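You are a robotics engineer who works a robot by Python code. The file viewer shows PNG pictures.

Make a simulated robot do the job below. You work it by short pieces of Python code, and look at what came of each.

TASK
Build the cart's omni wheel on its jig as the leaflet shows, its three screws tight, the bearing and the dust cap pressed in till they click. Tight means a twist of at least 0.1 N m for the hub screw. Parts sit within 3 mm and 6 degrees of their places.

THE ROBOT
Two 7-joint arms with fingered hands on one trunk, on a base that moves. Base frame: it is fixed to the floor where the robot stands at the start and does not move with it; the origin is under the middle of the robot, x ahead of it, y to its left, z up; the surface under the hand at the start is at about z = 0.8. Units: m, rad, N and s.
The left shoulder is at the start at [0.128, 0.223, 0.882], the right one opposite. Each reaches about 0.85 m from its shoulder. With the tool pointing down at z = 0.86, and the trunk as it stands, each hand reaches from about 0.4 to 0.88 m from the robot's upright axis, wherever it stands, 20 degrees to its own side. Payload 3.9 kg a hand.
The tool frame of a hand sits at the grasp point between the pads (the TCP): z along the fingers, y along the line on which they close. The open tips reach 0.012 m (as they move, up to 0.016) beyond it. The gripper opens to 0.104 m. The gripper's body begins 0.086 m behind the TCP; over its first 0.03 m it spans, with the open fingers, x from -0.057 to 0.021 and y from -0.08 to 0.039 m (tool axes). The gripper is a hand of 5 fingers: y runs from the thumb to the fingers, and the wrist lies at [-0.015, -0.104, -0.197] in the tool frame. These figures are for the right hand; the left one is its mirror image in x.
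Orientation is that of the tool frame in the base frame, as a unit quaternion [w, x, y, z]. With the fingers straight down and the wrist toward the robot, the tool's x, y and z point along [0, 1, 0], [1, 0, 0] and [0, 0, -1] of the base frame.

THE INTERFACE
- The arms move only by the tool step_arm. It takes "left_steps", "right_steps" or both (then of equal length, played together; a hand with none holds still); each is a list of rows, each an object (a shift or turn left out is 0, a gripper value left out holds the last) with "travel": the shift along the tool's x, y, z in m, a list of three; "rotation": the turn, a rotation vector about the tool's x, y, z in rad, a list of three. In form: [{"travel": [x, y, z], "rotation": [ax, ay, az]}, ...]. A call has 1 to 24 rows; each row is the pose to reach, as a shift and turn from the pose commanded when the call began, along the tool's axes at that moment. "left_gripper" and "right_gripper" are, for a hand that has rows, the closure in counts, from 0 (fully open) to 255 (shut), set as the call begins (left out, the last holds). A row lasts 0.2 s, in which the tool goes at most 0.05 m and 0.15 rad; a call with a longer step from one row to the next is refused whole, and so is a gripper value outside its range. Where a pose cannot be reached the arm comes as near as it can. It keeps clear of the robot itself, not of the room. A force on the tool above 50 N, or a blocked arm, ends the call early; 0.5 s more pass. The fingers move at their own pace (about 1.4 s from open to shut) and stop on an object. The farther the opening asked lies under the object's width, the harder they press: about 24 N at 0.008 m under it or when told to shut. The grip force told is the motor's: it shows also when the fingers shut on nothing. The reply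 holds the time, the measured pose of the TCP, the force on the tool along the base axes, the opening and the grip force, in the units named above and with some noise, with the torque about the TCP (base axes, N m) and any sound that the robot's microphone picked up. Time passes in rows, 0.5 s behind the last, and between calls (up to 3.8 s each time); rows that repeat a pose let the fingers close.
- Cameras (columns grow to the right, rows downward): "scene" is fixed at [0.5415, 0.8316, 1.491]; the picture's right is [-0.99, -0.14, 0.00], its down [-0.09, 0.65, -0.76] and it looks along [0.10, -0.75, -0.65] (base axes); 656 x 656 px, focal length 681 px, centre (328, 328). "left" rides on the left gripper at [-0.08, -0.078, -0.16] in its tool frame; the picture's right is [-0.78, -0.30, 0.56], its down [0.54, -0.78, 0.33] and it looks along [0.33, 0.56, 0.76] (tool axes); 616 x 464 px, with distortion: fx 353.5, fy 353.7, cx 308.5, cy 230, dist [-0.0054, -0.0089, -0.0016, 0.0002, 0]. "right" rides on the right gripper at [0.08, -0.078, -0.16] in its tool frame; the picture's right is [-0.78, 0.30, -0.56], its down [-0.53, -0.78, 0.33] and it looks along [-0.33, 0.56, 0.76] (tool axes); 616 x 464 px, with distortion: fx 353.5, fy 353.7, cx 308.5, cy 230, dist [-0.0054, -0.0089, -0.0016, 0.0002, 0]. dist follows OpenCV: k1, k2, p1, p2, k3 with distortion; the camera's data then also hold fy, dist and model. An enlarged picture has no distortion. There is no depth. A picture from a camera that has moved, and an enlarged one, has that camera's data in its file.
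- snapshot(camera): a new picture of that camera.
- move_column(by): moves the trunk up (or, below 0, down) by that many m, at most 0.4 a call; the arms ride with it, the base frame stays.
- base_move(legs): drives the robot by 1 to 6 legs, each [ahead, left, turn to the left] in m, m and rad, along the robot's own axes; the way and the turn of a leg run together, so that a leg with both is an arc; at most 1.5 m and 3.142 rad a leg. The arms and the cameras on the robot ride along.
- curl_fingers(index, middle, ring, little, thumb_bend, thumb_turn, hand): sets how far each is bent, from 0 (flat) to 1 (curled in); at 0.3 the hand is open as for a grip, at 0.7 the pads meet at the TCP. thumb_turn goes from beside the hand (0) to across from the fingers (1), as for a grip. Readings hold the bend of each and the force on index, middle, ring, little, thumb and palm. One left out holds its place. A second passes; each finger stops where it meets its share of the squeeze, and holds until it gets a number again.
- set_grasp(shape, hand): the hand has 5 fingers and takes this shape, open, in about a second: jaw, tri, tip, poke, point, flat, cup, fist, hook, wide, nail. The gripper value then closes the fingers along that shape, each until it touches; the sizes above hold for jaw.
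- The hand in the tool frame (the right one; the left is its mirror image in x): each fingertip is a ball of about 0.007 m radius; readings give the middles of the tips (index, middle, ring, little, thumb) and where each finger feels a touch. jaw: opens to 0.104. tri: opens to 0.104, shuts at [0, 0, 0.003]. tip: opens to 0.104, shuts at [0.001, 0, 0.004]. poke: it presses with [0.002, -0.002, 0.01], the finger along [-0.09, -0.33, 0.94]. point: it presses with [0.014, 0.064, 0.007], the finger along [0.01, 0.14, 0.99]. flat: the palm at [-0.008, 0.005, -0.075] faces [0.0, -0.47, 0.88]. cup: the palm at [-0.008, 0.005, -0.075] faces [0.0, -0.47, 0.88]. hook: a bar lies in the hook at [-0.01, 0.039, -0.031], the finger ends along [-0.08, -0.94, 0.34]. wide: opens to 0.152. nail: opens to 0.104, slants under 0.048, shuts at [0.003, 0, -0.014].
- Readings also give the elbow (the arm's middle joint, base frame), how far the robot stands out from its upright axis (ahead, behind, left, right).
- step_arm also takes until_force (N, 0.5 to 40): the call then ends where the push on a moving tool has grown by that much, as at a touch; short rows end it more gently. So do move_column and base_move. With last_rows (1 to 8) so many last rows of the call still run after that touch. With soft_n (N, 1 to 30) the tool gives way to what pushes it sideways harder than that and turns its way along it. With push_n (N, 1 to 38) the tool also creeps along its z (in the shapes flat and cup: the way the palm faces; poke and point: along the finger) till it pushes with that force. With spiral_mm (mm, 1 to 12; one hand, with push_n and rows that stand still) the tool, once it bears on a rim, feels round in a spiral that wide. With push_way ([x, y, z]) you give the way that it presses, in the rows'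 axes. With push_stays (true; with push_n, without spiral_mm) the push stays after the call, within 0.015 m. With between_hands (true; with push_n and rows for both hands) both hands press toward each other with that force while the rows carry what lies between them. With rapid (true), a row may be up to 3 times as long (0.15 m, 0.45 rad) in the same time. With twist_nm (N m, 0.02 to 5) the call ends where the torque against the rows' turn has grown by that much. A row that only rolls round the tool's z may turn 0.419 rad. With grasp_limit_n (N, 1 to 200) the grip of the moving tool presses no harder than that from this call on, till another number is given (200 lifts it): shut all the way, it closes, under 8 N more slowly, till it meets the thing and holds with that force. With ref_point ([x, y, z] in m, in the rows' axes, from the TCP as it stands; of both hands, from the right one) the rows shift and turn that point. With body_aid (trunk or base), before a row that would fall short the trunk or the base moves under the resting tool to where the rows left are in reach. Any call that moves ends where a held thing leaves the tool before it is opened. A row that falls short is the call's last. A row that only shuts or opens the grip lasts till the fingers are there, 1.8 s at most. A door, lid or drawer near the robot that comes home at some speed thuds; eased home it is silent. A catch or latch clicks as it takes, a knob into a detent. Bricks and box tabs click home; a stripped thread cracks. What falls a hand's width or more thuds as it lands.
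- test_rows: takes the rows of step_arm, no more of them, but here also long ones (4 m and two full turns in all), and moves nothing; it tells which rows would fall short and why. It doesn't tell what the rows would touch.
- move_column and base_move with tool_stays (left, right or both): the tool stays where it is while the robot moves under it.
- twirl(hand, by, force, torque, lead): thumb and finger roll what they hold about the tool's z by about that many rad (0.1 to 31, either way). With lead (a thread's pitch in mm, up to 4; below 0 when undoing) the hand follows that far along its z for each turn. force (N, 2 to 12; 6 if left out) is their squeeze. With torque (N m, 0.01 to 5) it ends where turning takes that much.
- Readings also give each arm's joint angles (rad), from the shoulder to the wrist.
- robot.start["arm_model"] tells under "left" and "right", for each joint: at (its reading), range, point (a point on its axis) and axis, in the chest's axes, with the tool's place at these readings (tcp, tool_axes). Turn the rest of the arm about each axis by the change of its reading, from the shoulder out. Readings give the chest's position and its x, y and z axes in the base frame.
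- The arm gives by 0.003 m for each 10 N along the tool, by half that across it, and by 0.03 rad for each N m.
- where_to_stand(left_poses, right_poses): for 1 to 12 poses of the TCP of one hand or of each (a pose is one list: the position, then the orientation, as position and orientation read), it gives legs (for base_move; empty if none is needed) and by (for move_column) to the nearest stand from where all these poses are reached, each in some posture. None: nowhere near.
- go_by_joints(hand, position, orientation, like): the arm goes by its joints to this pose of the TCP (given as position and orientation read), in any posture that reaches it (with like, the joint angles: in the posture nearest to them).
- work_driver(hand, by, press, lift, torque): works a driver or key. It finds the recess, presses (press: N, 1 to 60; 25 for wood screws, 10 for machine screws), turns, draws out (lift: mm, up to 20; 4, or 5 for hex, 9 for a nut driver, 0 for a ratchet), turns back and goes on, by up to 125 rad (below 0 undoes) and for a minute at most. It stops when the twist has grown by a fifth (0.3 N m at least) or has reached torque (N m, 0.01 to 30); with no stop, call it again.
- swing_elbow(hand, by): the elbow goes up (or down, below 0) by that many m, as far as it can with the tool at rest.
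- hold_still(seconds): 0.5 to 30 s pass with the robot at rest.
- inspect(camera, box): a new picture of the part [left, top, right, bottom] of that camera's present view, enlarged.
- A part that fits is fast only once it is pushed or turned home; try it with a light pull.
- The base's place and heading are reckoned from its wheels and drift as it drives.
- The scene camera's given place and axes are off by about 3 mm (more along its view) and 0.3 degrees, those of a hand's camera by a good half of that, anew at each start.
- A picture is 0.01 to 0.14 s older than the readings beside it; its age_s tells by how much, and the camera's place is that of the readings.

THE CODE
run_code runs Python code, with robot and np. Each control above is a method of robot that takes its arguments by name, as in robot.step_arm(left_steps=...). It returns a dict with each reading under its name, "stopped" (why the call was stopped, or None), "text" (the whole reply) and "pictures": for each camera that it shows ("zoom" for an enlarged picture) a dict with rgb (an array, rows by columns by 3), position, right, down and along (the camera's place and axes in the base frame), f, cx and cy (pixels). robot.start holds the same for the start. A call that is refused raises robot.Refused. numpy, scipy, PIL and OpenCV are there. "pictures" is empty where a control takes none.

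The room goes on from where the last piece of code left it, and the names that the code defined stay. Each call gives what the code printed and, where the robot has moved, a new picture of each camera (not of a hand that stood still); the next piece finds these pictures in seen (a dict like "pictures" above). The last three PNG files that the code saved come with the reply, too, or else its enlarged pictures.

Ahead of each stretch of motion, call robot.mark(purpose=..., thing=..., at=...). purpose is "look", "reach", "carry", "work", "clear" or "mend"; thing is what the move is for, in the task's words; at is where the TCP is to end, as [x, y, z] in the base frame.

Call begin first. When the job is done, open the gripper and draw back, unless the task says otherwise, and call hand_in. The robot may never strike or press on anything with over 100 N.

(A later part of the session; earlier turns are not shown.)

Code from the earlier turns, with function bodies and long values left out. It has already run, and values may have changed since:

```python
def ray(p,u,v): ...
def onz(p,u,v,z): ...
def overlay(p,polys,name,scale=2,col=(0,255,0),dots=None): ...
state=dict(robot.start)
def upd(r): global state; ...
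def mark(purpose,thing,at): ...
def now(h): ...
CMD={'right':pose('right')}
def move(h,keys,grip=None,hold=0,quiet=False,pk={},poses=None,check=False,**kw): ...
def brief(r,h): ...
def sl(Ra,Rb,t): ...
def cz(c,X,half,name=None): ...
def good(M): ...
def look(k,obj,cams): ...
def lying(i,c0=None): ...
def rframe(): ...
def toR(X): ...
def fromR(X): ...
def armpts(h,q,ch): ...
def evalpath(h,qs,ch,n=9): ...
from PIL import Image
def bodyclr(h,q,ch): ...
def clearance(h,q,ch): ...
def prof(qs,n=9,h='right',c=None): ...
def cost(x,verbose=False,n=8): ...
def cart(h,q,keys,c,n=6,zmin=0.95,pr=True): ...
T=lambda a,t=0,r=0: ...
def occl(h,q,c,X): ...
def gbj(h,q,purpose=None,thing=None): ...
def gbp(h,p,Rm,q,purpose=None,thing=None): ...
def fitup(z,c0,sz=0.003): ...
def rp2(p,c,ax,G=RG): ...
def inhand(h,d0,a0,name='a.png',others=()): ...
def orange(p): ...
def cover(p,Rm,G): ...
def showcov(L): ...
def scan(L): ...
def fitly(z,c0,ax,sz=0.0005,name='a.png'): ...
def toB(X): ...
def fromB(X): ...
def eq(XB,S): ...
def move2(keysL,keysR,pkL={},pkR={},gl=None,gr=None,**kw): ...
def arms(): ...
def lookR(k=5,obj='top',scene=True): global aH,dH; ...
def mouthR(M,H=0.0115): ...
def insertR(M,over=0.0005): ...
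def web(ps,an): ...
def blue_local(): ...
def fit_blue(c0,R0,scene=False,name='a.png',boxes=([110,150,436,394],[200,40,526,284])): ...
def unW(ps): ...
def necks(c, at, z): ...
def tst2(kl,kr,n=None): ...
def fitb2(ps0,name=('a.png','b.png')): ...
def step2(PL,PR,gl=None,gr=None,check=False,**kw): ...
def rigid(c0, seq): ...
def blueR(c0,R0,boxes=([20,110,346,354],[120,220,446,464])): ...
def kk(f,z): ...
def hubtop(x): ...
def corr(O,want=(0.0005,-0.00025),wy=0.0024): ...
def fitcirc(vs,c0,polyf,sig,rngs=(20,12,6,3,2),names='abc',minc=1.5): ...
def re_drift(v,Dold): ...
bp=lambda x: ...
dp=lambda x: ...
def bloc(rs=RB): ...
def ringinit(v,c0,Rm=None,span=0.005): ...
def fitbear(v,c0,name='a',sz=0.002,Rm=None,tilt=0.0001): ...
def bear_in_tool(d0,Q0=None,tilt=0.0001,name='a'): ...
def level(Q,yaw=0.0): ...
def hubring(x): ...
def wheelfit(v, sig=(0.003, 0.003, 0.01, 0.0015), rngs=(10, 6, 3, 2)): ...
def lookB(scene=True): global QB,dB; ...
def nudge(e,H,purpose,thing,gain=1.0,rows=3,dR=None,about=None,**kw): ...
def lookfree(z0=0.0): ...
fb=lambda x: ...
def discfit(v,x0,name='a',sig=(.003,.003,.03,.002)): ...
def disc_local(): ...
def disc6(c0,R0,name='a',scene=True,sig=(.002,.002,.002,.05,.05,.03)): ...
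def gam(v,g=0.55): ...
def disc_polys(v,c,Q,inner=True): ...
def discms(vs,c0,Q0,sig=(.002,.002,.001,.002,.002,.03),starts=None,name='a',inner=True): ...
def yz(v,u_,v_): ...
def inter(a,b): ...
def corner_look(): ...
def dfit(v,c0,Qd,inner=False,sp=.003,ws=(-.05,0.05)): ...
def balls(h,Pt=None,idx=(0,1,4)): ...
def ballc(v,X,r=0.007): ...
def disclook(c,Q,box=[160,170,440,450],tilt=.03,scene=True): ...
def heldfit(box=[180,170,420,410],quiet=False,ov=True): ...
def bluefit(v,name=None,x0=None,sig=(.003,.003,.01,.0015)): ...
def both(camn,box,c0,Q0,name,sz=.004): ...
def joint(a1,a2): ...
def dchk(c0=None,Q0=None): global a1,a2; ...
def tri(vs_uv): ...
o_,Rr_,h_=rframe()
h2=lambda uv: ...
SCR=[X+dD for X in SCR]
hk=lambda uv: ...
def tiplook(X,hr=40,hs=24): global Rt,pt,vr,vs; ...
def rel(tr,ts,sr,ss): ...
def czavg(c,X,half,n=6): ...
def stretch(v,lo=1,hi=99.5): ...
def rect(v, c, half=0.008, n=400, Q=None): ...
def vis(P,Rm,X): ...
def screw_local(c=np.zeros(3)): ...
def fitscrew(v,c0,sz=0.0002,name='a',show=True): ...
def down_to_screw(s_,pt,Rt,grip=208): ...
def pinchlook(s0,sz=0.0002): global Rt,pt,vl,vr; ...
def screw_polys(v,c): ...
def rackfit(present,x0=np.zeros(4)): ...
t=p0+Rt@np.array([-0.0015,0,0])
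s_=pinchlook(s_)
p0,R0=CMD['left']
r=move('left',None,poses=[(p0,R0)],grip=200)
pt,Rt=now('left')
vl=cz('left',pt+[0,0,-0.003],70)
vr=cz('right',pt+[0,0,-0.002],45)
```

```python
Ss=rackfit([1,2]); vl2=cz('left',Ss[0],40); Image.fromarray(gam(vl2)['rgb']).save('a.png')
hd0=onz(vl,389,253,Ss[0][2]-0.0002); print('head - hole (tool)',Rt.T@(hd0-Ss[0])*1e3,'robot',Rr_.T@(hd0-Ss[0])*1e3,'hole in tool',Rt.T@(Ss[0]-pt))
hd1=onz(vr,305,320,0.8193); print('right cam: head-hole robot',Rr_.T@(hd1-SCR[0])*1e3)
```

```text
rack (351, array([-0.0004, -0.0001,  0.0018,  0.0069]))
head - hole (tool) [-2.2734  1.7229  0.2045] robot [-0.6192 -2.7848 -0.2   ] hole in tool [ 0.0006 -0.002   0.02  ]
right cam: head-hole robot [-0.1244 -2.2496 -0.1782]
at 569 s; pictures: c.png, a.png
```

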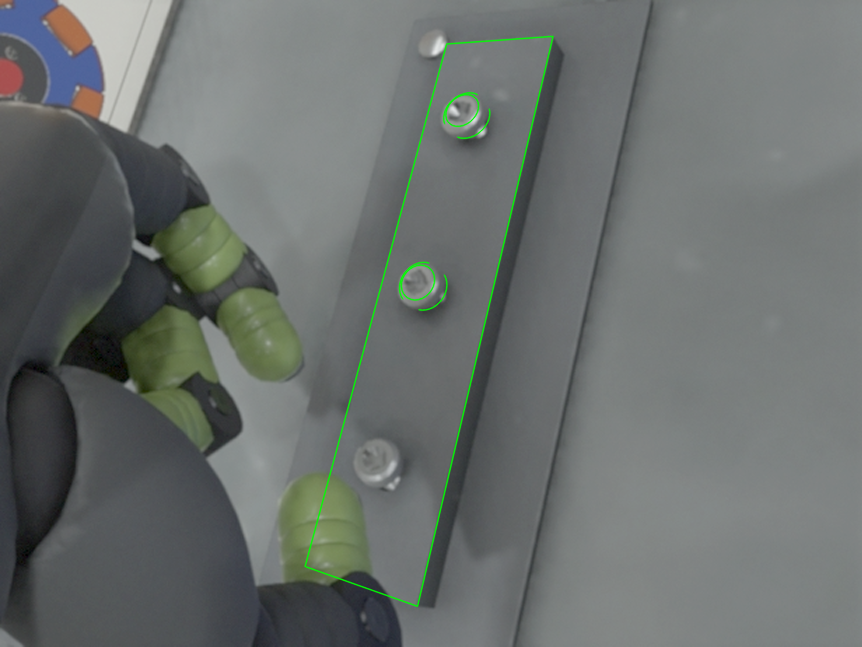

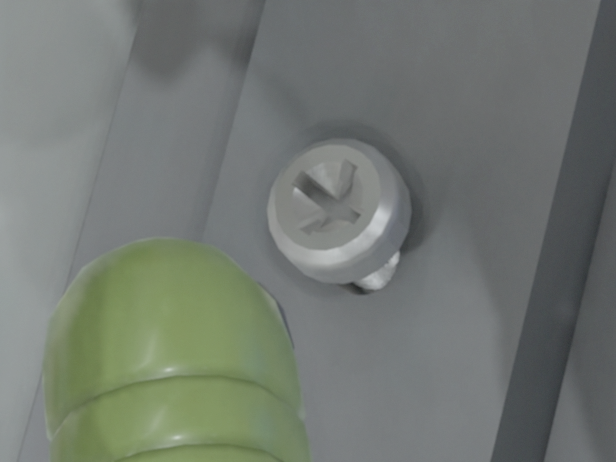

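```python
for uv in ((299,349),(211,66)):
    o,d=ray(vl,*uv); ot=Rt.T@(o-pt); dt=Rt.T@d; X=ot+dt*(-0.015-ot[2])/dt[2]; print(X)
NP=np.array([-0.0026,-0.0007,-0.015])   # middle between the two balls, nail shape
def nail_pose(S,psi,dz):
    # tool pose that puts the balls' middle dz over the head top S
    Rm=T(psi); return S+[0,0,dz]-Rm@NP,Rm
p0,R0=CMD['left']; bias=p0-pt
tgt=np.r_[(Ss[0]*0.6+hd0*0.4)[:2],Ss[0][2]]
P1,R1=nail_pose(tgt,-92,0.005); P1=P1+bias
keys=[(P1+[0,0,0.012],T(-88)),(P1,R1)]
mark('mend','screw',P1)
r=move('left',keys,check=True,pk=dict(blend=0.005)); arms()
def naillook(present,k,hv=40):
    global vl,vr,pt,Rt,Ss
    Ss=rackfit(present); pt,Rt=now('left'); print('hole axis at head-top height, from the balls (tool, mm)',(Rt.T@(Ss[k]-pt)-NP)*1e3,'tips',state['left_fingertips'][0],state['left_fingertips'][4])
    vl=cz('left',Ss[k],hv); vr=cz('right',SCR[k]+[0,0,0.001],30)
    overlay(gam(vl),screw_polys(vl,Ss[k]),'a.png',1.1); Image.fromarray(gam(vr)['rgb']).save('b.png')
naillook([1,2],0,55)
```

```text
[-0.0027 -0.0195 -0.015 ]
[-0.0036  0.0171 -0.015 ]
t=570.7 stop= p=[ 0.7044 -0.2927  0.8102] F=[-0.2, -0.4, 0.2] T=[0.02, 0.02, 0.0] w=0.0226 gf=0.1 ff=[0.0, 0.0, 0.0, 0.1, 0.1, 0.0]
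   | right_touch: [[0.0062, 0.0213, 0.0046], [-0.0111, 0.0206, 0.0052], -, -, [0.0, -0.0199, 0.0031]]
   | stops so far: 1
left q [1.379, -0.033, -1.496, 0.993, 1.712, -0.967, -0.724] elbow B [0.489 0.01  1.039] tcp B [ 0.643 -0.346  0.81 ]
right q [2.112, 1.59, -1.688, 1.932, 1.681, -1.244, 0.016] elbow B [ 0.189 -0.735  1.126] tcp B [ 0.559 -0.604  1.029]
rack (289, array([-0.0002, -0.0005, -0.0005,  0.0036]))
hole axis at head-top height, from the balls (tool, mm) [ 1.831  -0.9026  4.8683] tips [-0.0032, 0.0178, -0.0147] [-0.0019, -0.0192, -0.0153]
at 571 s; pictures: scene, left, c.png, a.png, b.png
```

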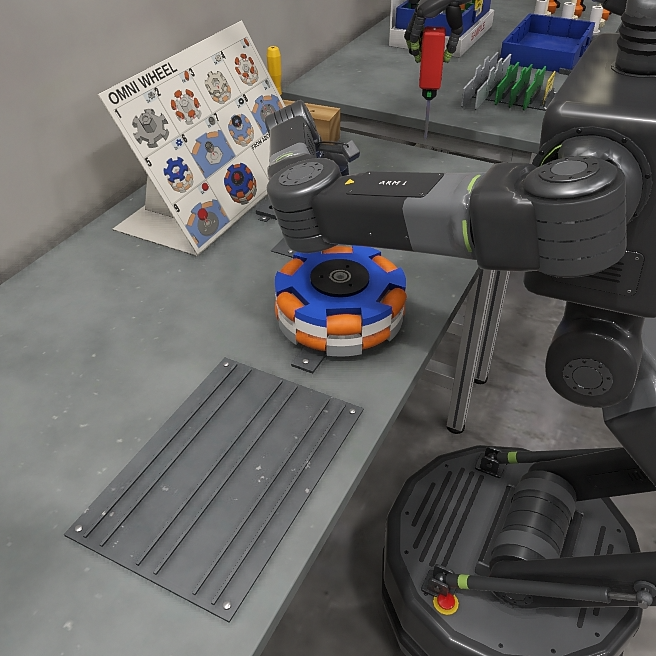

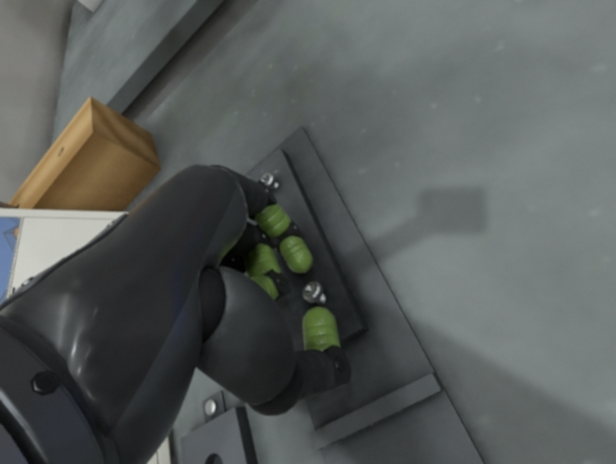

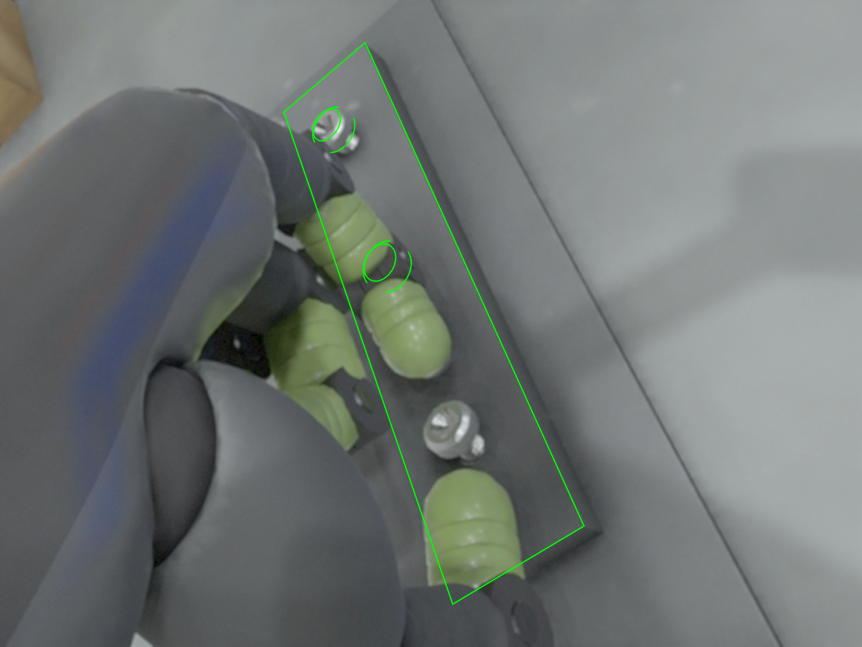

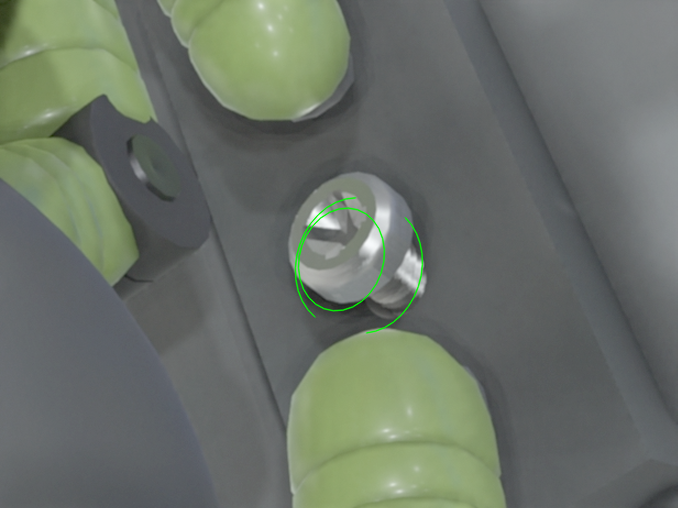

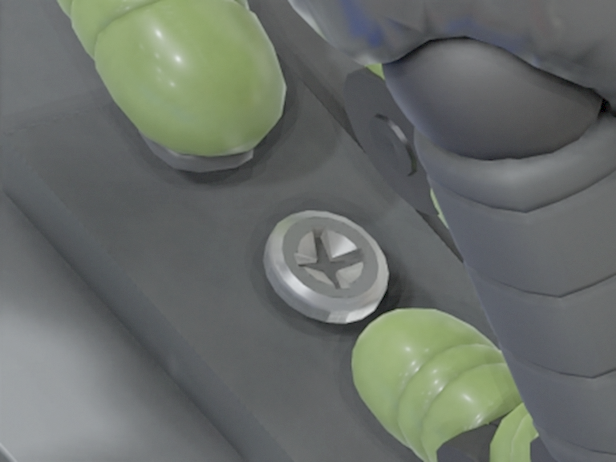

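```python
NP=np.array([-0.003,-0.001,-0.015])
p0,R0=CMD['left']; t=p0+Rt@np.array([0.0017,0.0003,0]); mark('mend','screw',t+[0,0,-0.006])
r=move('left',None,poses=[(t+[0,0,-z],R0) for z in (0.002,0.0045,0.007,0.009,0.011)],until_force=3); print(r.get('left_touch'))
naillook([2],0,55)
```

```text
t=571.8 stop=stopped in row 3 (left hand): the force on the tool changed  p=[ 0.7082 -0.2958  0.8088] F=[-0.7, 0.7, 0.5] T=[-0.03, -0.01, 0.0] w=0.0225 gf=0.0 ff=[1.4, 0.1, 0.0, 0.0, 0.0, 0.0]
   | left_touch: [[0.0012, 0.0387, -0.0183], -, -, -, -]
   | right_touch: [[0.006, 0.0221, 0.0051], [-0.0114, 0.0206, 0.0057], -, -, [-0.0006, -0.0206, 0.0028]]
   | stops so far: 1
[[0.0012, 0.0387, -0.0183], None, None, None, None]
rack (267, array([-0.0018,  0.    ,  0.0013,  0.0058]))
hole axis at head-top height, from the balls (tool, mm) [-0.5748 -1.5635  3.4829] tips [-0.0023, 0.0184, -0.0143] [-0.0019, -0.0192, -0.0153]
at 572 s; pictures: scene, c.png, a.png, b.png
```

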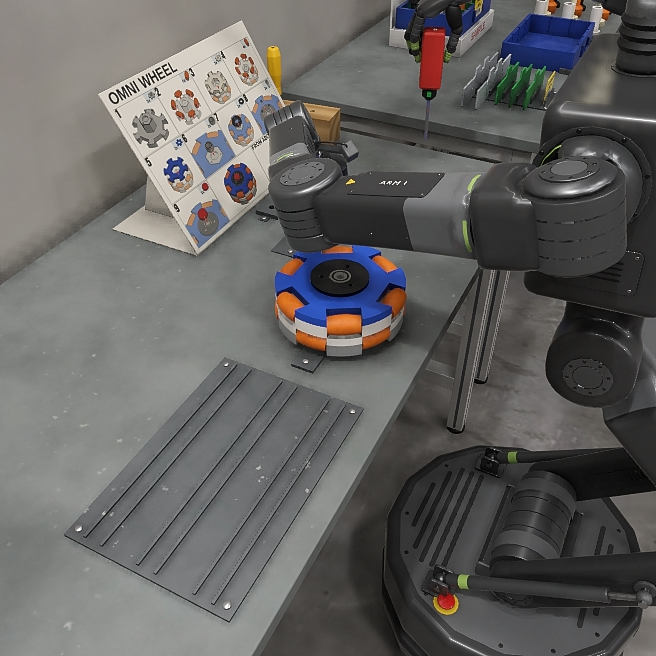

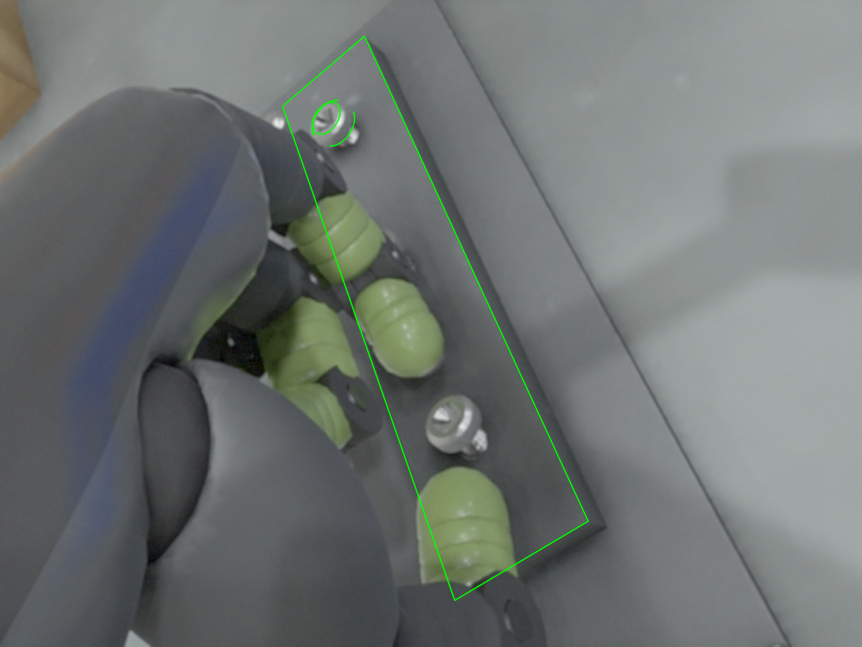

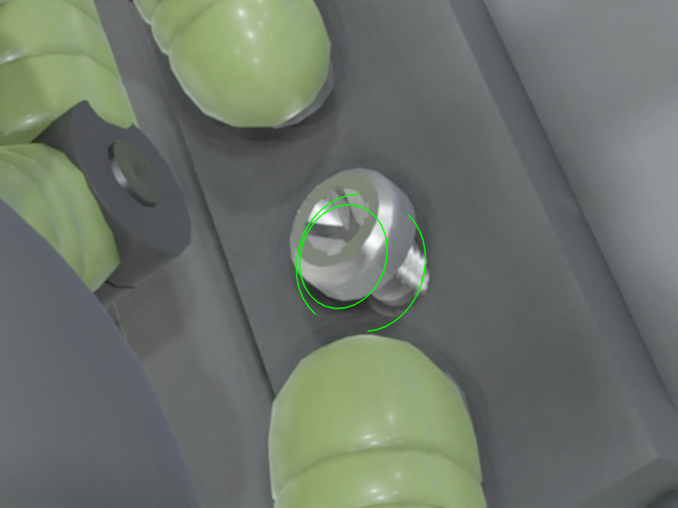

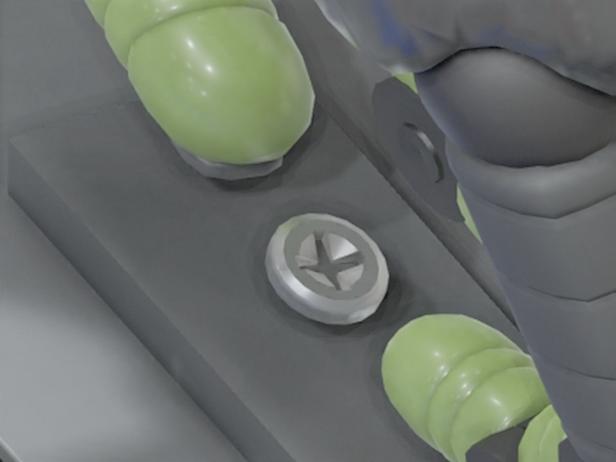

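```python
k_=1/1.1
H_,e1=tri([(vl,(343*k_,221*k_)),(vr,(330,259))]); Th,e2=tri([(vl,(372*k_,432*k_)),(vr,(224,82))]); Ix,e3=tri([(vl,(258*k_,58*k_)),(vr,(440,372))])
for n,X,e_ in (('head',H_,e1),('thumb',Th,e2),('index',Ix,e3)): print(n,X,Rt.T@(X-pt),e_)
vw=cz('right',SCR[1]+[0,0,0.004],60); Image.fromarray(gam(vw)['rgb']).save('a.png')
print(vr['position'],vl['position'])
```

```text
head [ 0.7043 -0.2948  0.8212] [-0.0037  0.0002 -0.0119] [1.03, 1.03]
thumb [ 0.7124 -0.2775  0.8253] [-0.0022 -0.0189 -0.0161] [0.98, 0.98]
index [ 0.6994 -0.3106  0.8236] [-0.0029  0.0166 -0.0143] [0.53, 0.53]
[ 0.4631 -0.4354  1.1869] [ 0.6614 -0.1965  0.9701]
at 572 s; pictures: a.png
```

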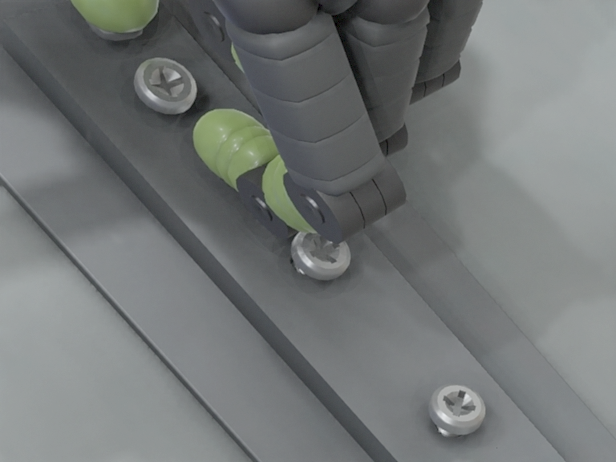

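```python
print('S1 lean (robot, mm)',Rr_.T@(onz(vw,322,250,0.8193)-SCR[1])*1e3,'S2',Rr_.T@(onz(vw,459,403,0.8193)-SCR[2])*1e3,'S0',Rr_.T@(onz(vw,167,80,0.8193)-SCR[0])*1e3)
Hh=onz(vl,343*k_,221*k_,Ss[0][2]); print(Rt.T@(Hh-pt)-NP)
p0,R0=CMD['left']; bias=p0-pt
P1,R1=nail_pose(Hh*0.8+Ss[0]*0.2,-64,0.0035); P1=P1+bias
ps=[(p0+[0,0,0.003],R0)]+[(p0+(P1-p0)*f+[0,0,dz],sl(R0,R1,f)) for f,dz in ((0.27,0.004),(0.54,0.004),(0.8,0.002),(1,0))]
mark('mend','screw',P1+[0,0,-0.004])
r=move('left',None,poses=ps,grip=208)
naillook([2],0,55); print(r.get('left_touch'))
```

```text
S1 lean (robot, mm) [ 0.9865 -1.8541  0.0355] S2 [ 1.4283  1.403  -0.0223] S0 [ 0.0745 -1.7729 -0.1782]
[-0.0017  0.0011  0.0035]
t=573.4 stop= p=[ 0.7089 -0.2929  0.8111] F=[-0.2, -0.5, 0.3] T=[0.02, 0.0, 0.01] w=0.0188 gf=0.0 ff=[0.0, 0.1, 0.1, 0.0, 0.0, 0.0]
   | right_touch: [[0.0066, 0.0221, 0.005], [-0.0112, 0.0214, 0.0046], -, -, [-0.0001, -0.0195, 0.0036]]
   | stops so far: 1
rack (312, array([-0.0012,  0.0002,  0.0012,  0.0077]))
hole axis at head-top height, from the balls (tool, mm) [ 0.285  -0.8317  6.3829] tips [-0.0029, 0.0168, -0.014] [-0.0038, -0.0174, -0.0147]
None
at 573 s; pictures: scene, left, c.png, a.png, b.png
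```

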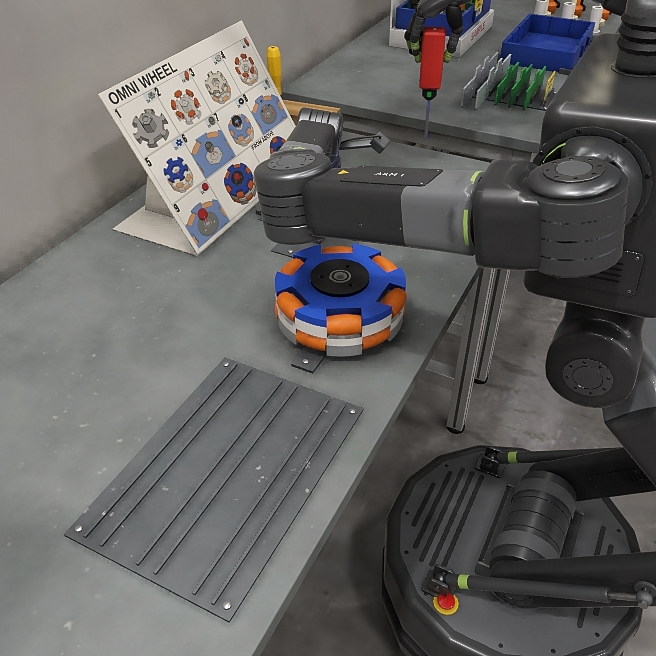

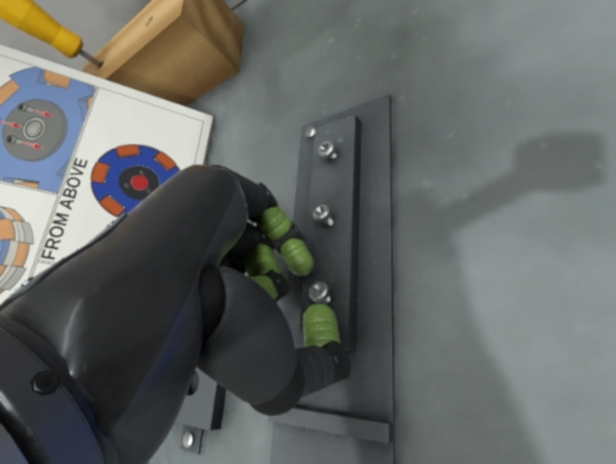

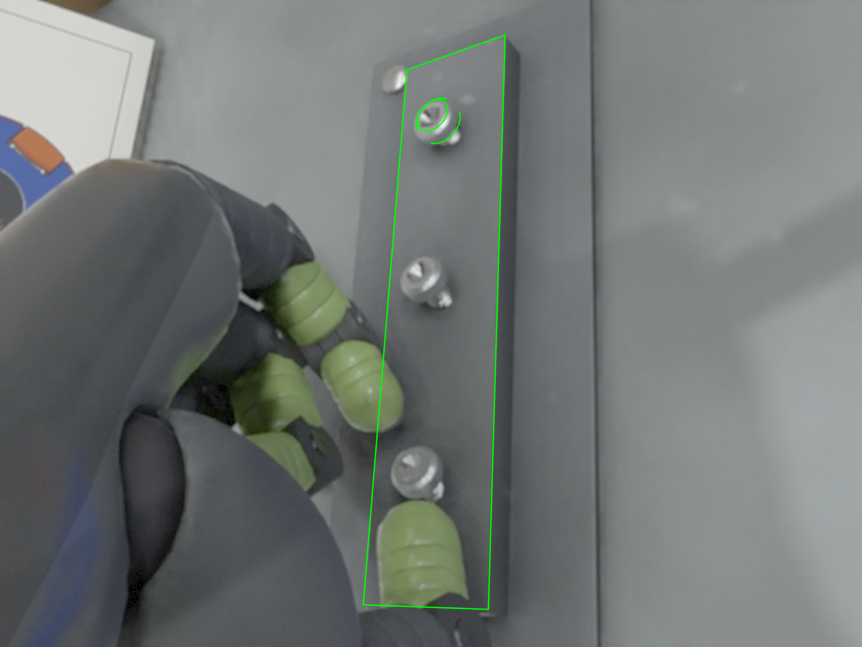

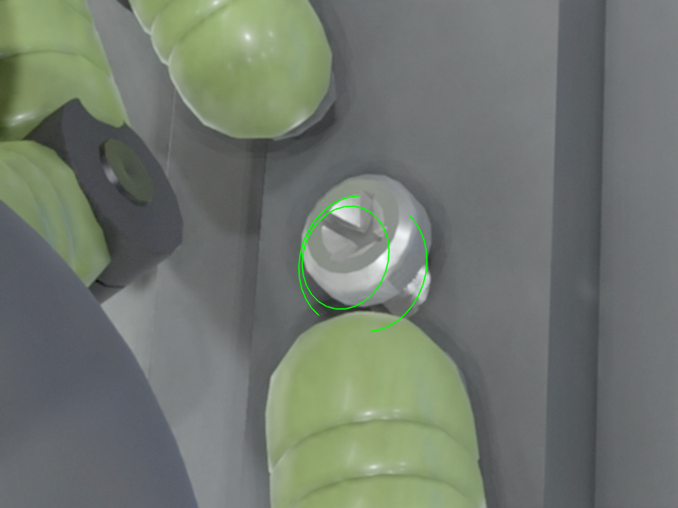

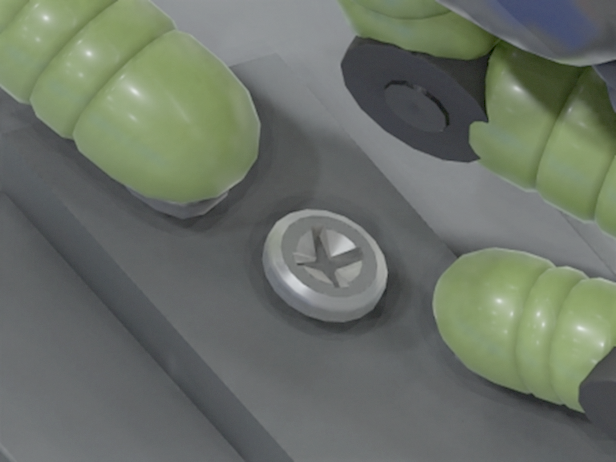

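```python
p0,R0=CMD['left']; t=p0+Rt@np.array([-0.0005,0.0,0]); mark('mend','screw',t+[0,0,-0.007])
r=move('left',None,poses=[(t+[0,0,-z],R0) for z in (0.003,0.006,0.008,0.010,0.012)],until_force=3); print(r.get('left_touch'))
naillook([2],0,55)
```

```text
t=574.8 stop=stopped in row 5 (left hand): the force on the tool changed  p=[ 0.708  -0.2929  0.8057] F=[0.0, -0.2, 1.2] T=[-0.03, 0.0, 0.0] w=0.0194 gf=0.0 ff=[2.1, 0.1, 0.0, 0.0, 0.0, 0.0]
   | left_touch: [[-0.0065, 0.0131, -0.0073], -, -, -, -]
   | right_touch: [[0.0061, 0.0222, 0.0046], [-0.0111, 0.0209, 0.0054], -, -, [-0.0003, -0.0202, 0.0026]]
   | stops so far: 1
[[-0.0065, 0.0131, -0.0073], None, None, None, None]
rack (288, array([-0.0005, -0.0007, -0.0003,  0.0055]))
hole axis at head-top height, from the balls (tool, mm) [ 1.7296 -0.7498  1.023 ] tips [-0.0029, 0.0168, -0.014] [-0.0038, -0.0174, -0.0147]
at 575 s; pictures: scene, left, c.png, a.png, b.png
```

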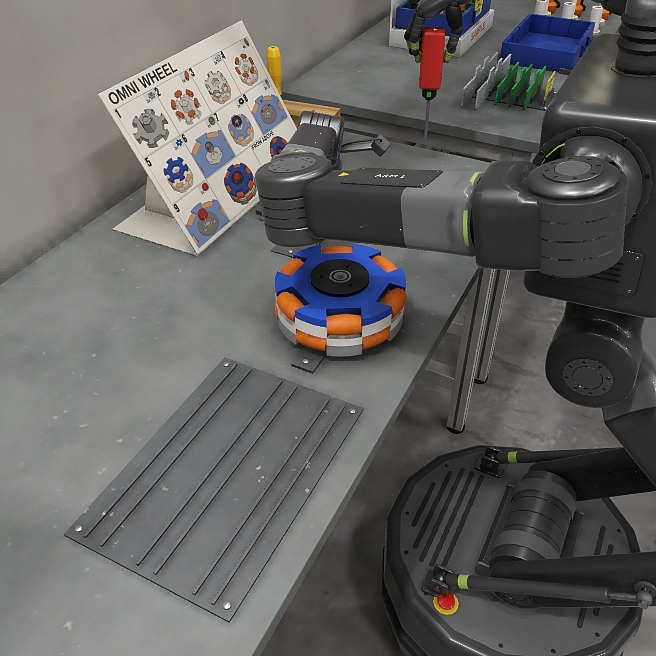

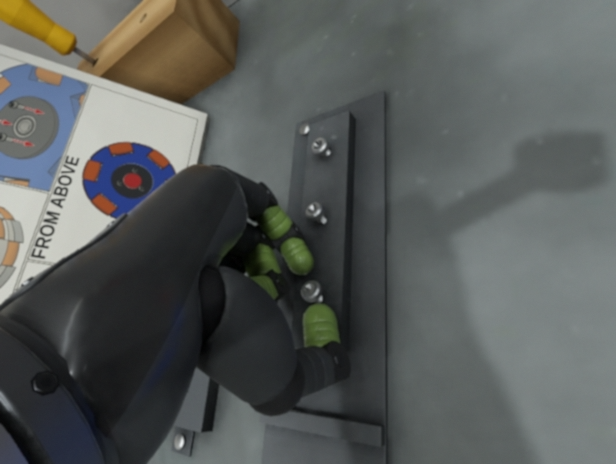

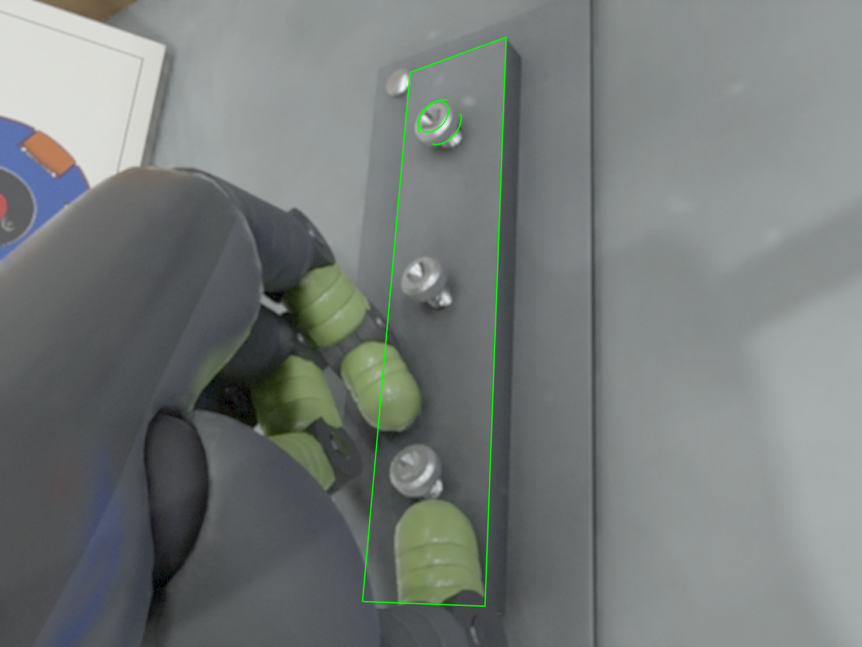

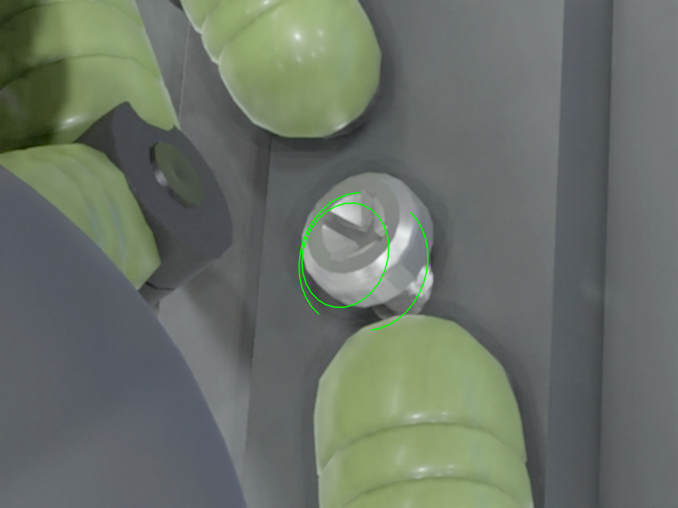

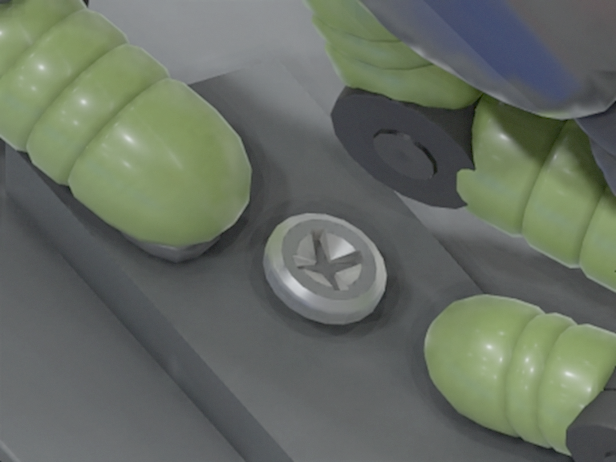

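```python
p0,R0=CMD['left']; t=p0+Rt@np.array([0.0004,0,0]); mark('mend','screw',t)
r=move('left',None,poses=[(t,R0)]*7,grip=255,push_n=4,grasp_limit_n=5); print(r.get('left_touch'))
naillook([2],0,45)
```

```text
t=578.0 stop= p=[ 0.7074 -0.2935  0.8038] F=[0.3, -1.3, 3.8] T=[0.0, 0.01, 0.01] w=0.007 gf=5.0 ff=[6.2, 0.0, 0.0, 0.0, 4.5, 0.0]
   | left_mean force: [0.39, -0.58, 3.95]
   | left_touch: [[-0.0052, 0.0054, -0.0118], -, -, -, [-0.0017, -0.0066, -0.0142]]
   | right_touch: [[0.0062, 0.0221, 0.005], [-0.0108, 0.0215, 0.0048], -, -, [0.0, -0.0211, 0.0028]]
   | stops so far: 1
[[-0.0052, 0.0054, -0.0118], None, None, None, [-0.0017, -0.0066, -0.0142]]
rack (287, array([-0.0008,  0.0001,  0.0017,  0.004 ]))
hole axis at head-top height, from the balls (tool, mm) [ 1.5621 -2.2542 -1.5005] tips [-0.0043, 0.0076, -0.0158] [-0.003, -0.0124, -0.0164]
at 578 s; pictures: scene, left, c.png, a.png, b.png
```

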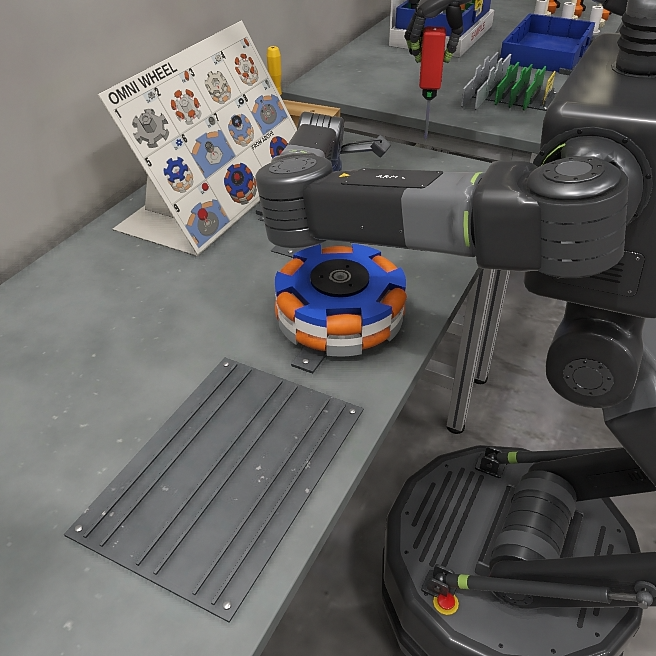

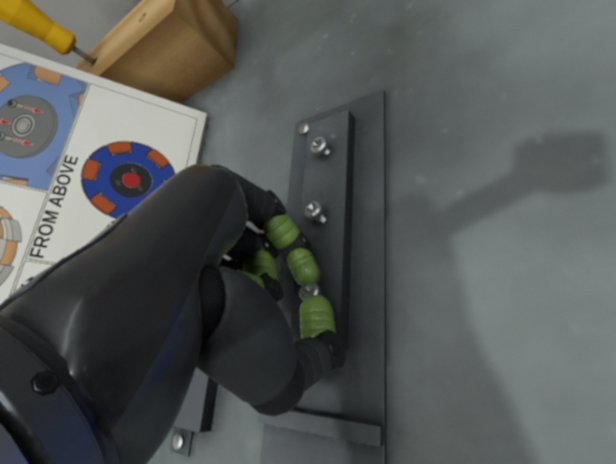

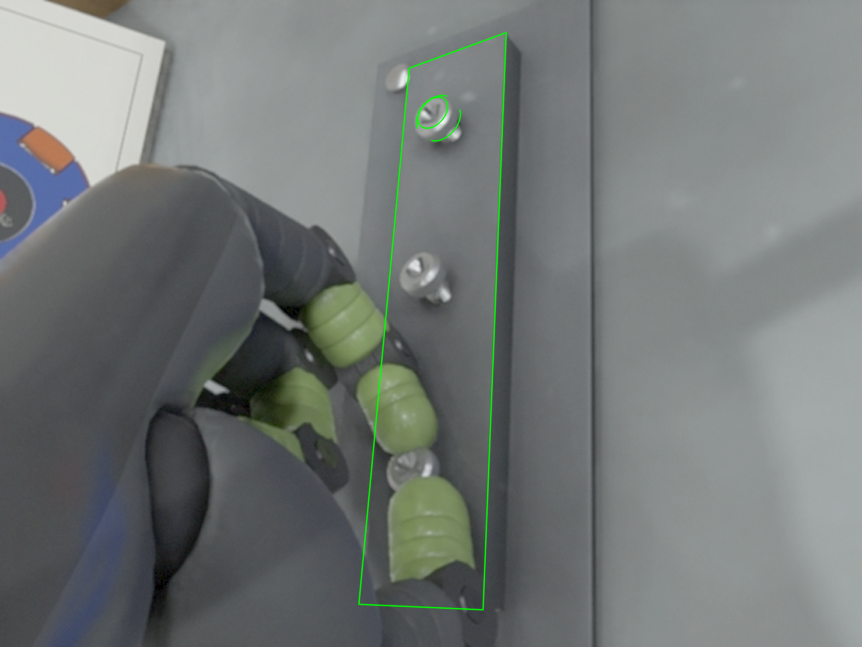

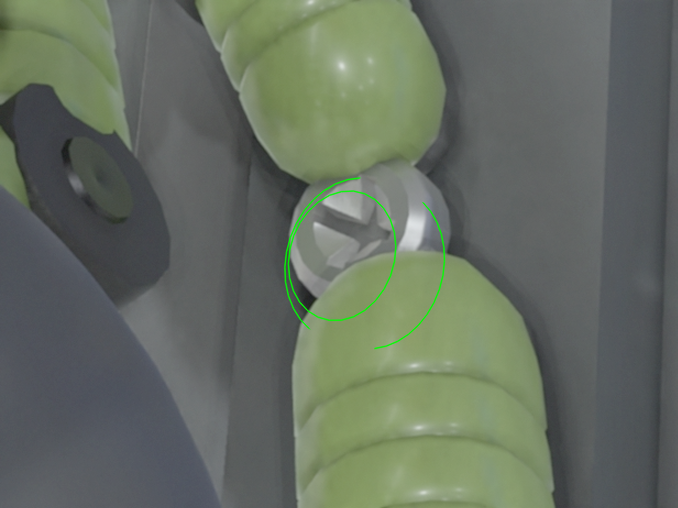

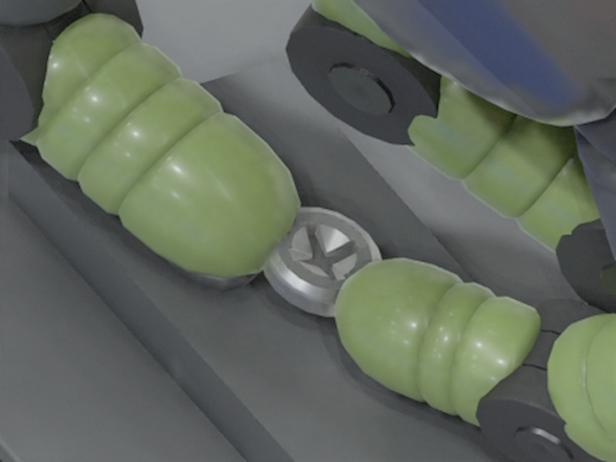

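```python
p0,R0=CMD['left']; mark('carry','screw',p0+[0,0,0.006])
r=move('left',None,poses=[(p0+[0,0,z],R0) for z in (0.002,0.004,0.006)]); print(r.get('left_touch'))
naillook([2],0,45)
```

```text
t=579.0 stop= p=[ 0.7076 -0.2918  0.8082] F=[0.4, 0.2, 0.6] T=[0.0, 0.01, 0.0] w=0.0061 gf=3.2 ff=[2.6, 0.1, 0.0, 0.0, 1.9, 0.1]
   | left_touch: [[-0.0032, 0.0039, -0.0128], -, -, -, [-0.0028, -0.0066, -0.0144]]
   | right_touch: [[0.0055, 0.0217, 0.0056], [-0.0111, 0.0209, 0.0048], -, -, [0.0001, -0.0202, 0.0028]]
   | stops so far: 1
[[-0.0032, 0.0039, -0.0128], None, None, None, [-0.0028, -0.0066, -0.0144]]
rack (297, array([-0.0005, -0.0017, -0.0005,  0.0067]))
hole axis at head-top height, from the balls (tool, mm) [0.398  0.13   3.2134] tips [-0.0037, 0.0094, -0.0142] [-0.0027, -0.013, -0.0154]
at 579 s; pictures: scene, left, c.png, a.png, b.png
```

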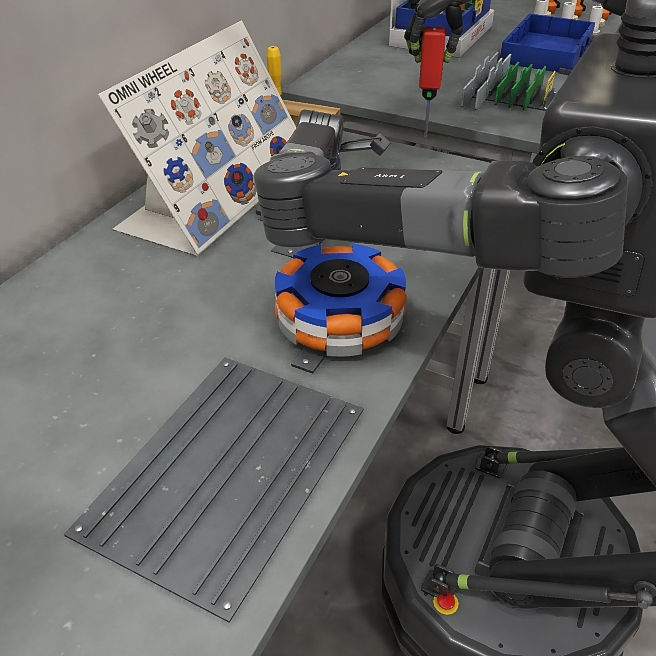

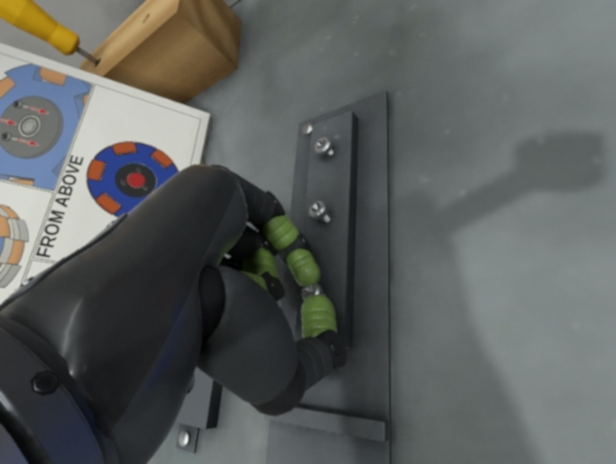

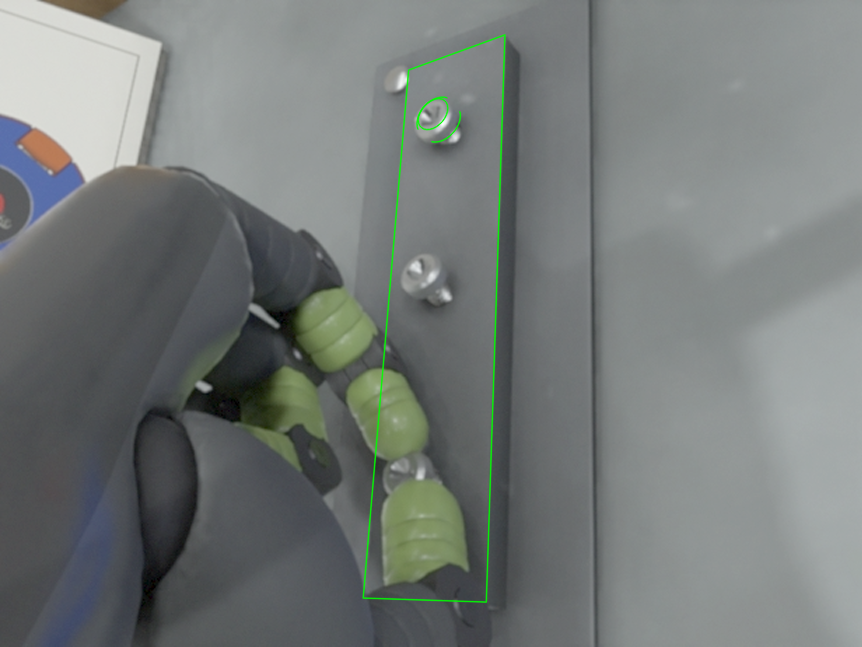

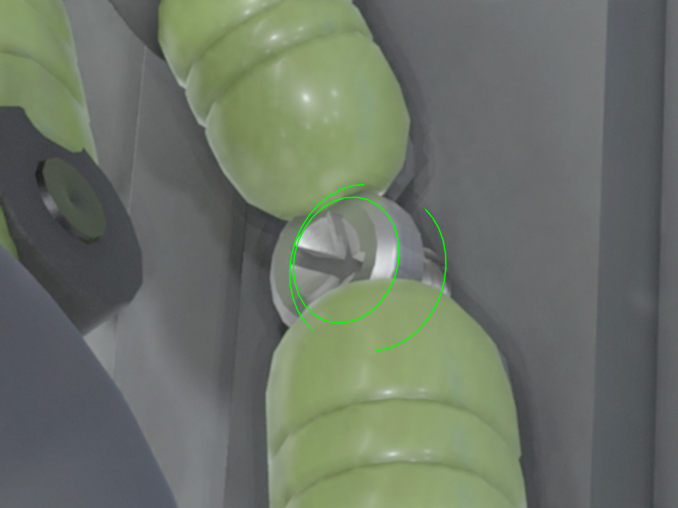

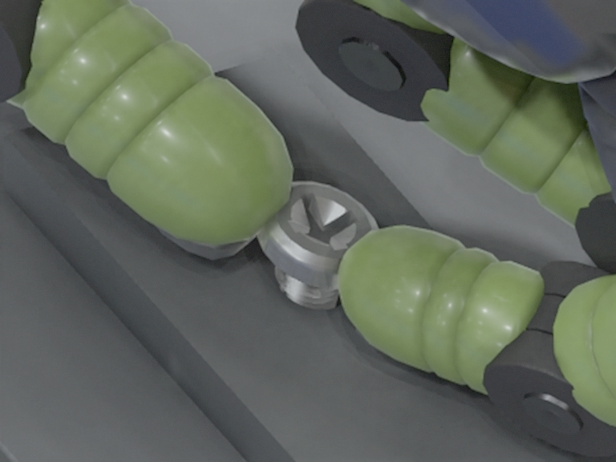

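```python
b1=gam(vr)['rgb'].copy()
r=upd(robot.hold_still(seconds=1.5)); brief(r,'left'); print(state['left_fingertips'][0],state['left_fingertips'][4],r.get('left_touch'))
vr2=cz('right',SCR[0]+[0,0,0.001],30); Image.fromarray(np.hstack([b1[130:360,200:430],gam(vr2)['rgb'][130:360,200:430]])).resize((1380,690),Image.LANCZOS).save('a.png')
```

```text
t=580.5 stop= p=[ 0.7076 -0.2921  0.8087] F=[-0.1, -1.1, -0.6] T=[0.03, 0.02, 0.0] w=0.0061 gf=3.1 ff=[2.5, 0.0, 0.2, 0.0, 2.0, 0.1]
   | left_mean force: [0.14, -0.3, -0.25]
   | left_touch: [[-0.0029, 0.0042, -0.0129], -, -, -, [-0.0024, -0.007, -0.0152]]
   | right_touch: [[0.0063, 0.0216, 0.0052], [-0.011, 0.0206, 0.005], -, -, [0.0006, -0.0199, 0.0027]]
   | stops so far: 1
[-0.0037, 0.0094, -0.0142] [-0.0027, -0.013, -0.0154] [[-0.0029, 0.0042, -0.0129], None, None, None, [-0.0024, -0.007, -0.0152]]
at 580 s; pictures: scene, a.png
```

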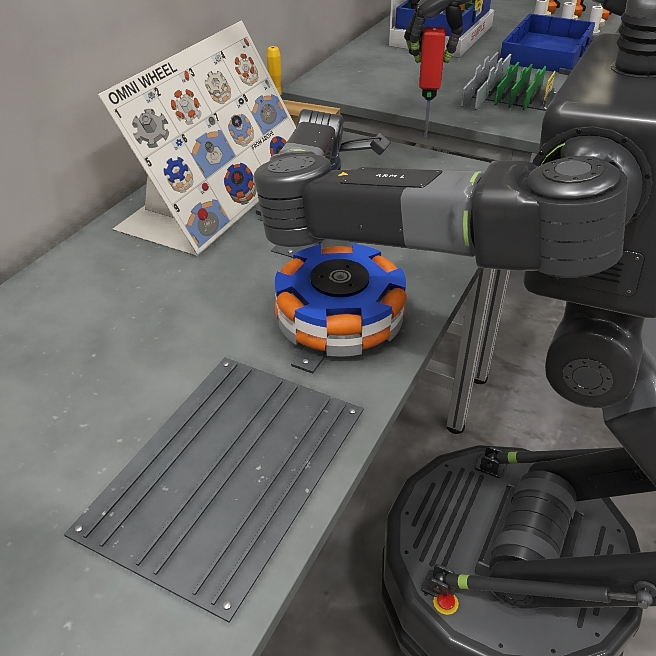

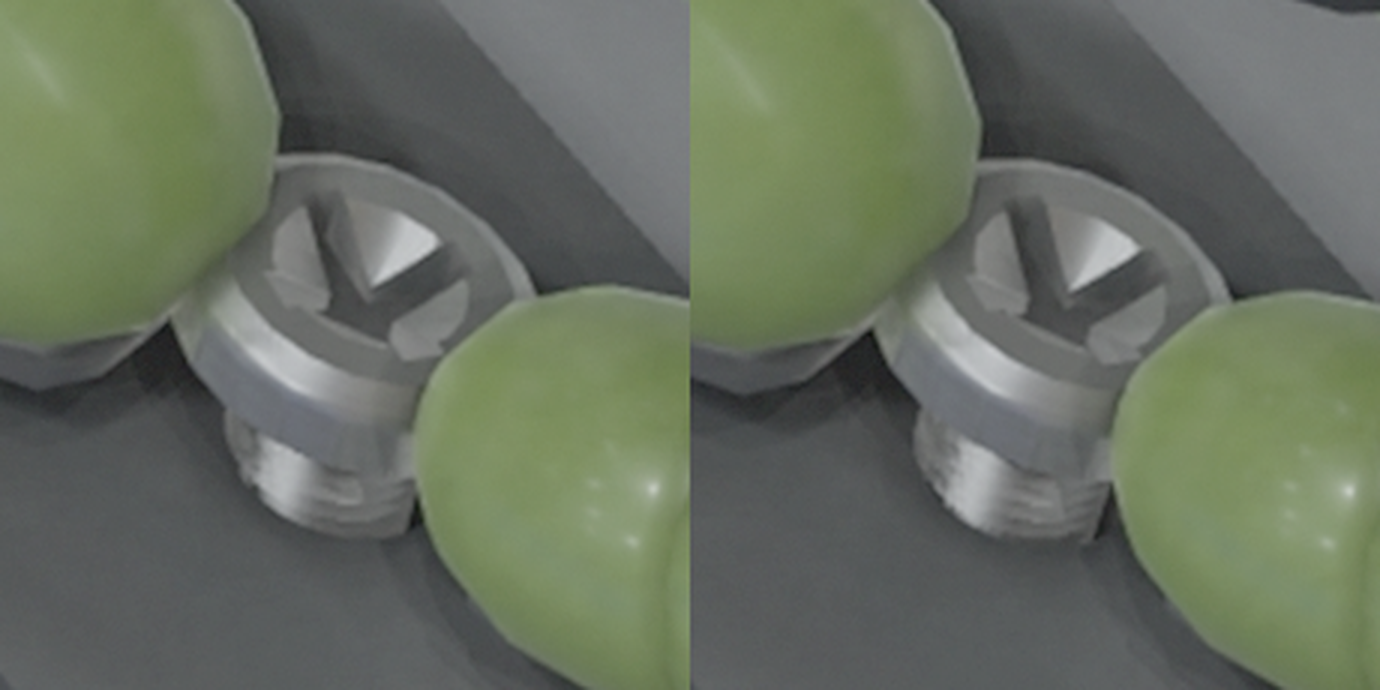

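```python
p0,R0=CMD['left']; mark('carry','screw',p0+[0,0,0.009])
r=move('left',None,poses=[(p0+[0,0,z],R0) for z in (0.002,0.0045,0.007,0.009)]); print(r.get('left_touch'),state['left_fingertips'][0],state['left_fingertips'][4])
pt,Rt=now('left'); X=pt+Rt@(NP+[0,0,0.006]); vl=cz('left',X,40); vr=cz('right',X,26)
Image.fromarray(gam(vl)['rgb']).save('a.png'); Image.fromarray(gam(vr)['rgb']).save('b.png')
```

```text
t=581.5 stop= p=[ 0.7071 -0.2928  0.818 ] F=[0.3, -0.1, 0.0] T=[0.01, 0.0, 0.0] w=0.0062 gf=2.5 ff=[1.7, 0.0, 0.0, 0.1, 1.7, 0.1]
   | left_touch: [[-0.003, 0.0037, -0.0142], -, -, -, [-0.001, -0.0076, -0.0144]]
   | right_touch: [[0.0066, 0.0225, 0.0052], [-0.0112, 0.0211, 0.0048], -, -, [-0.0002, -0.0198, 0.0039]]
   | stops so far: 1
[[-0.003, 0.0037, -0.0142], None, None, None, [-0.001, -0.0076, -0.0144]] [-0.0032, 0.0087, -0.0147] [-0.003, -0.013, -0.0146]
at 582 s; pictures: scene, left, a.png, b.png
```

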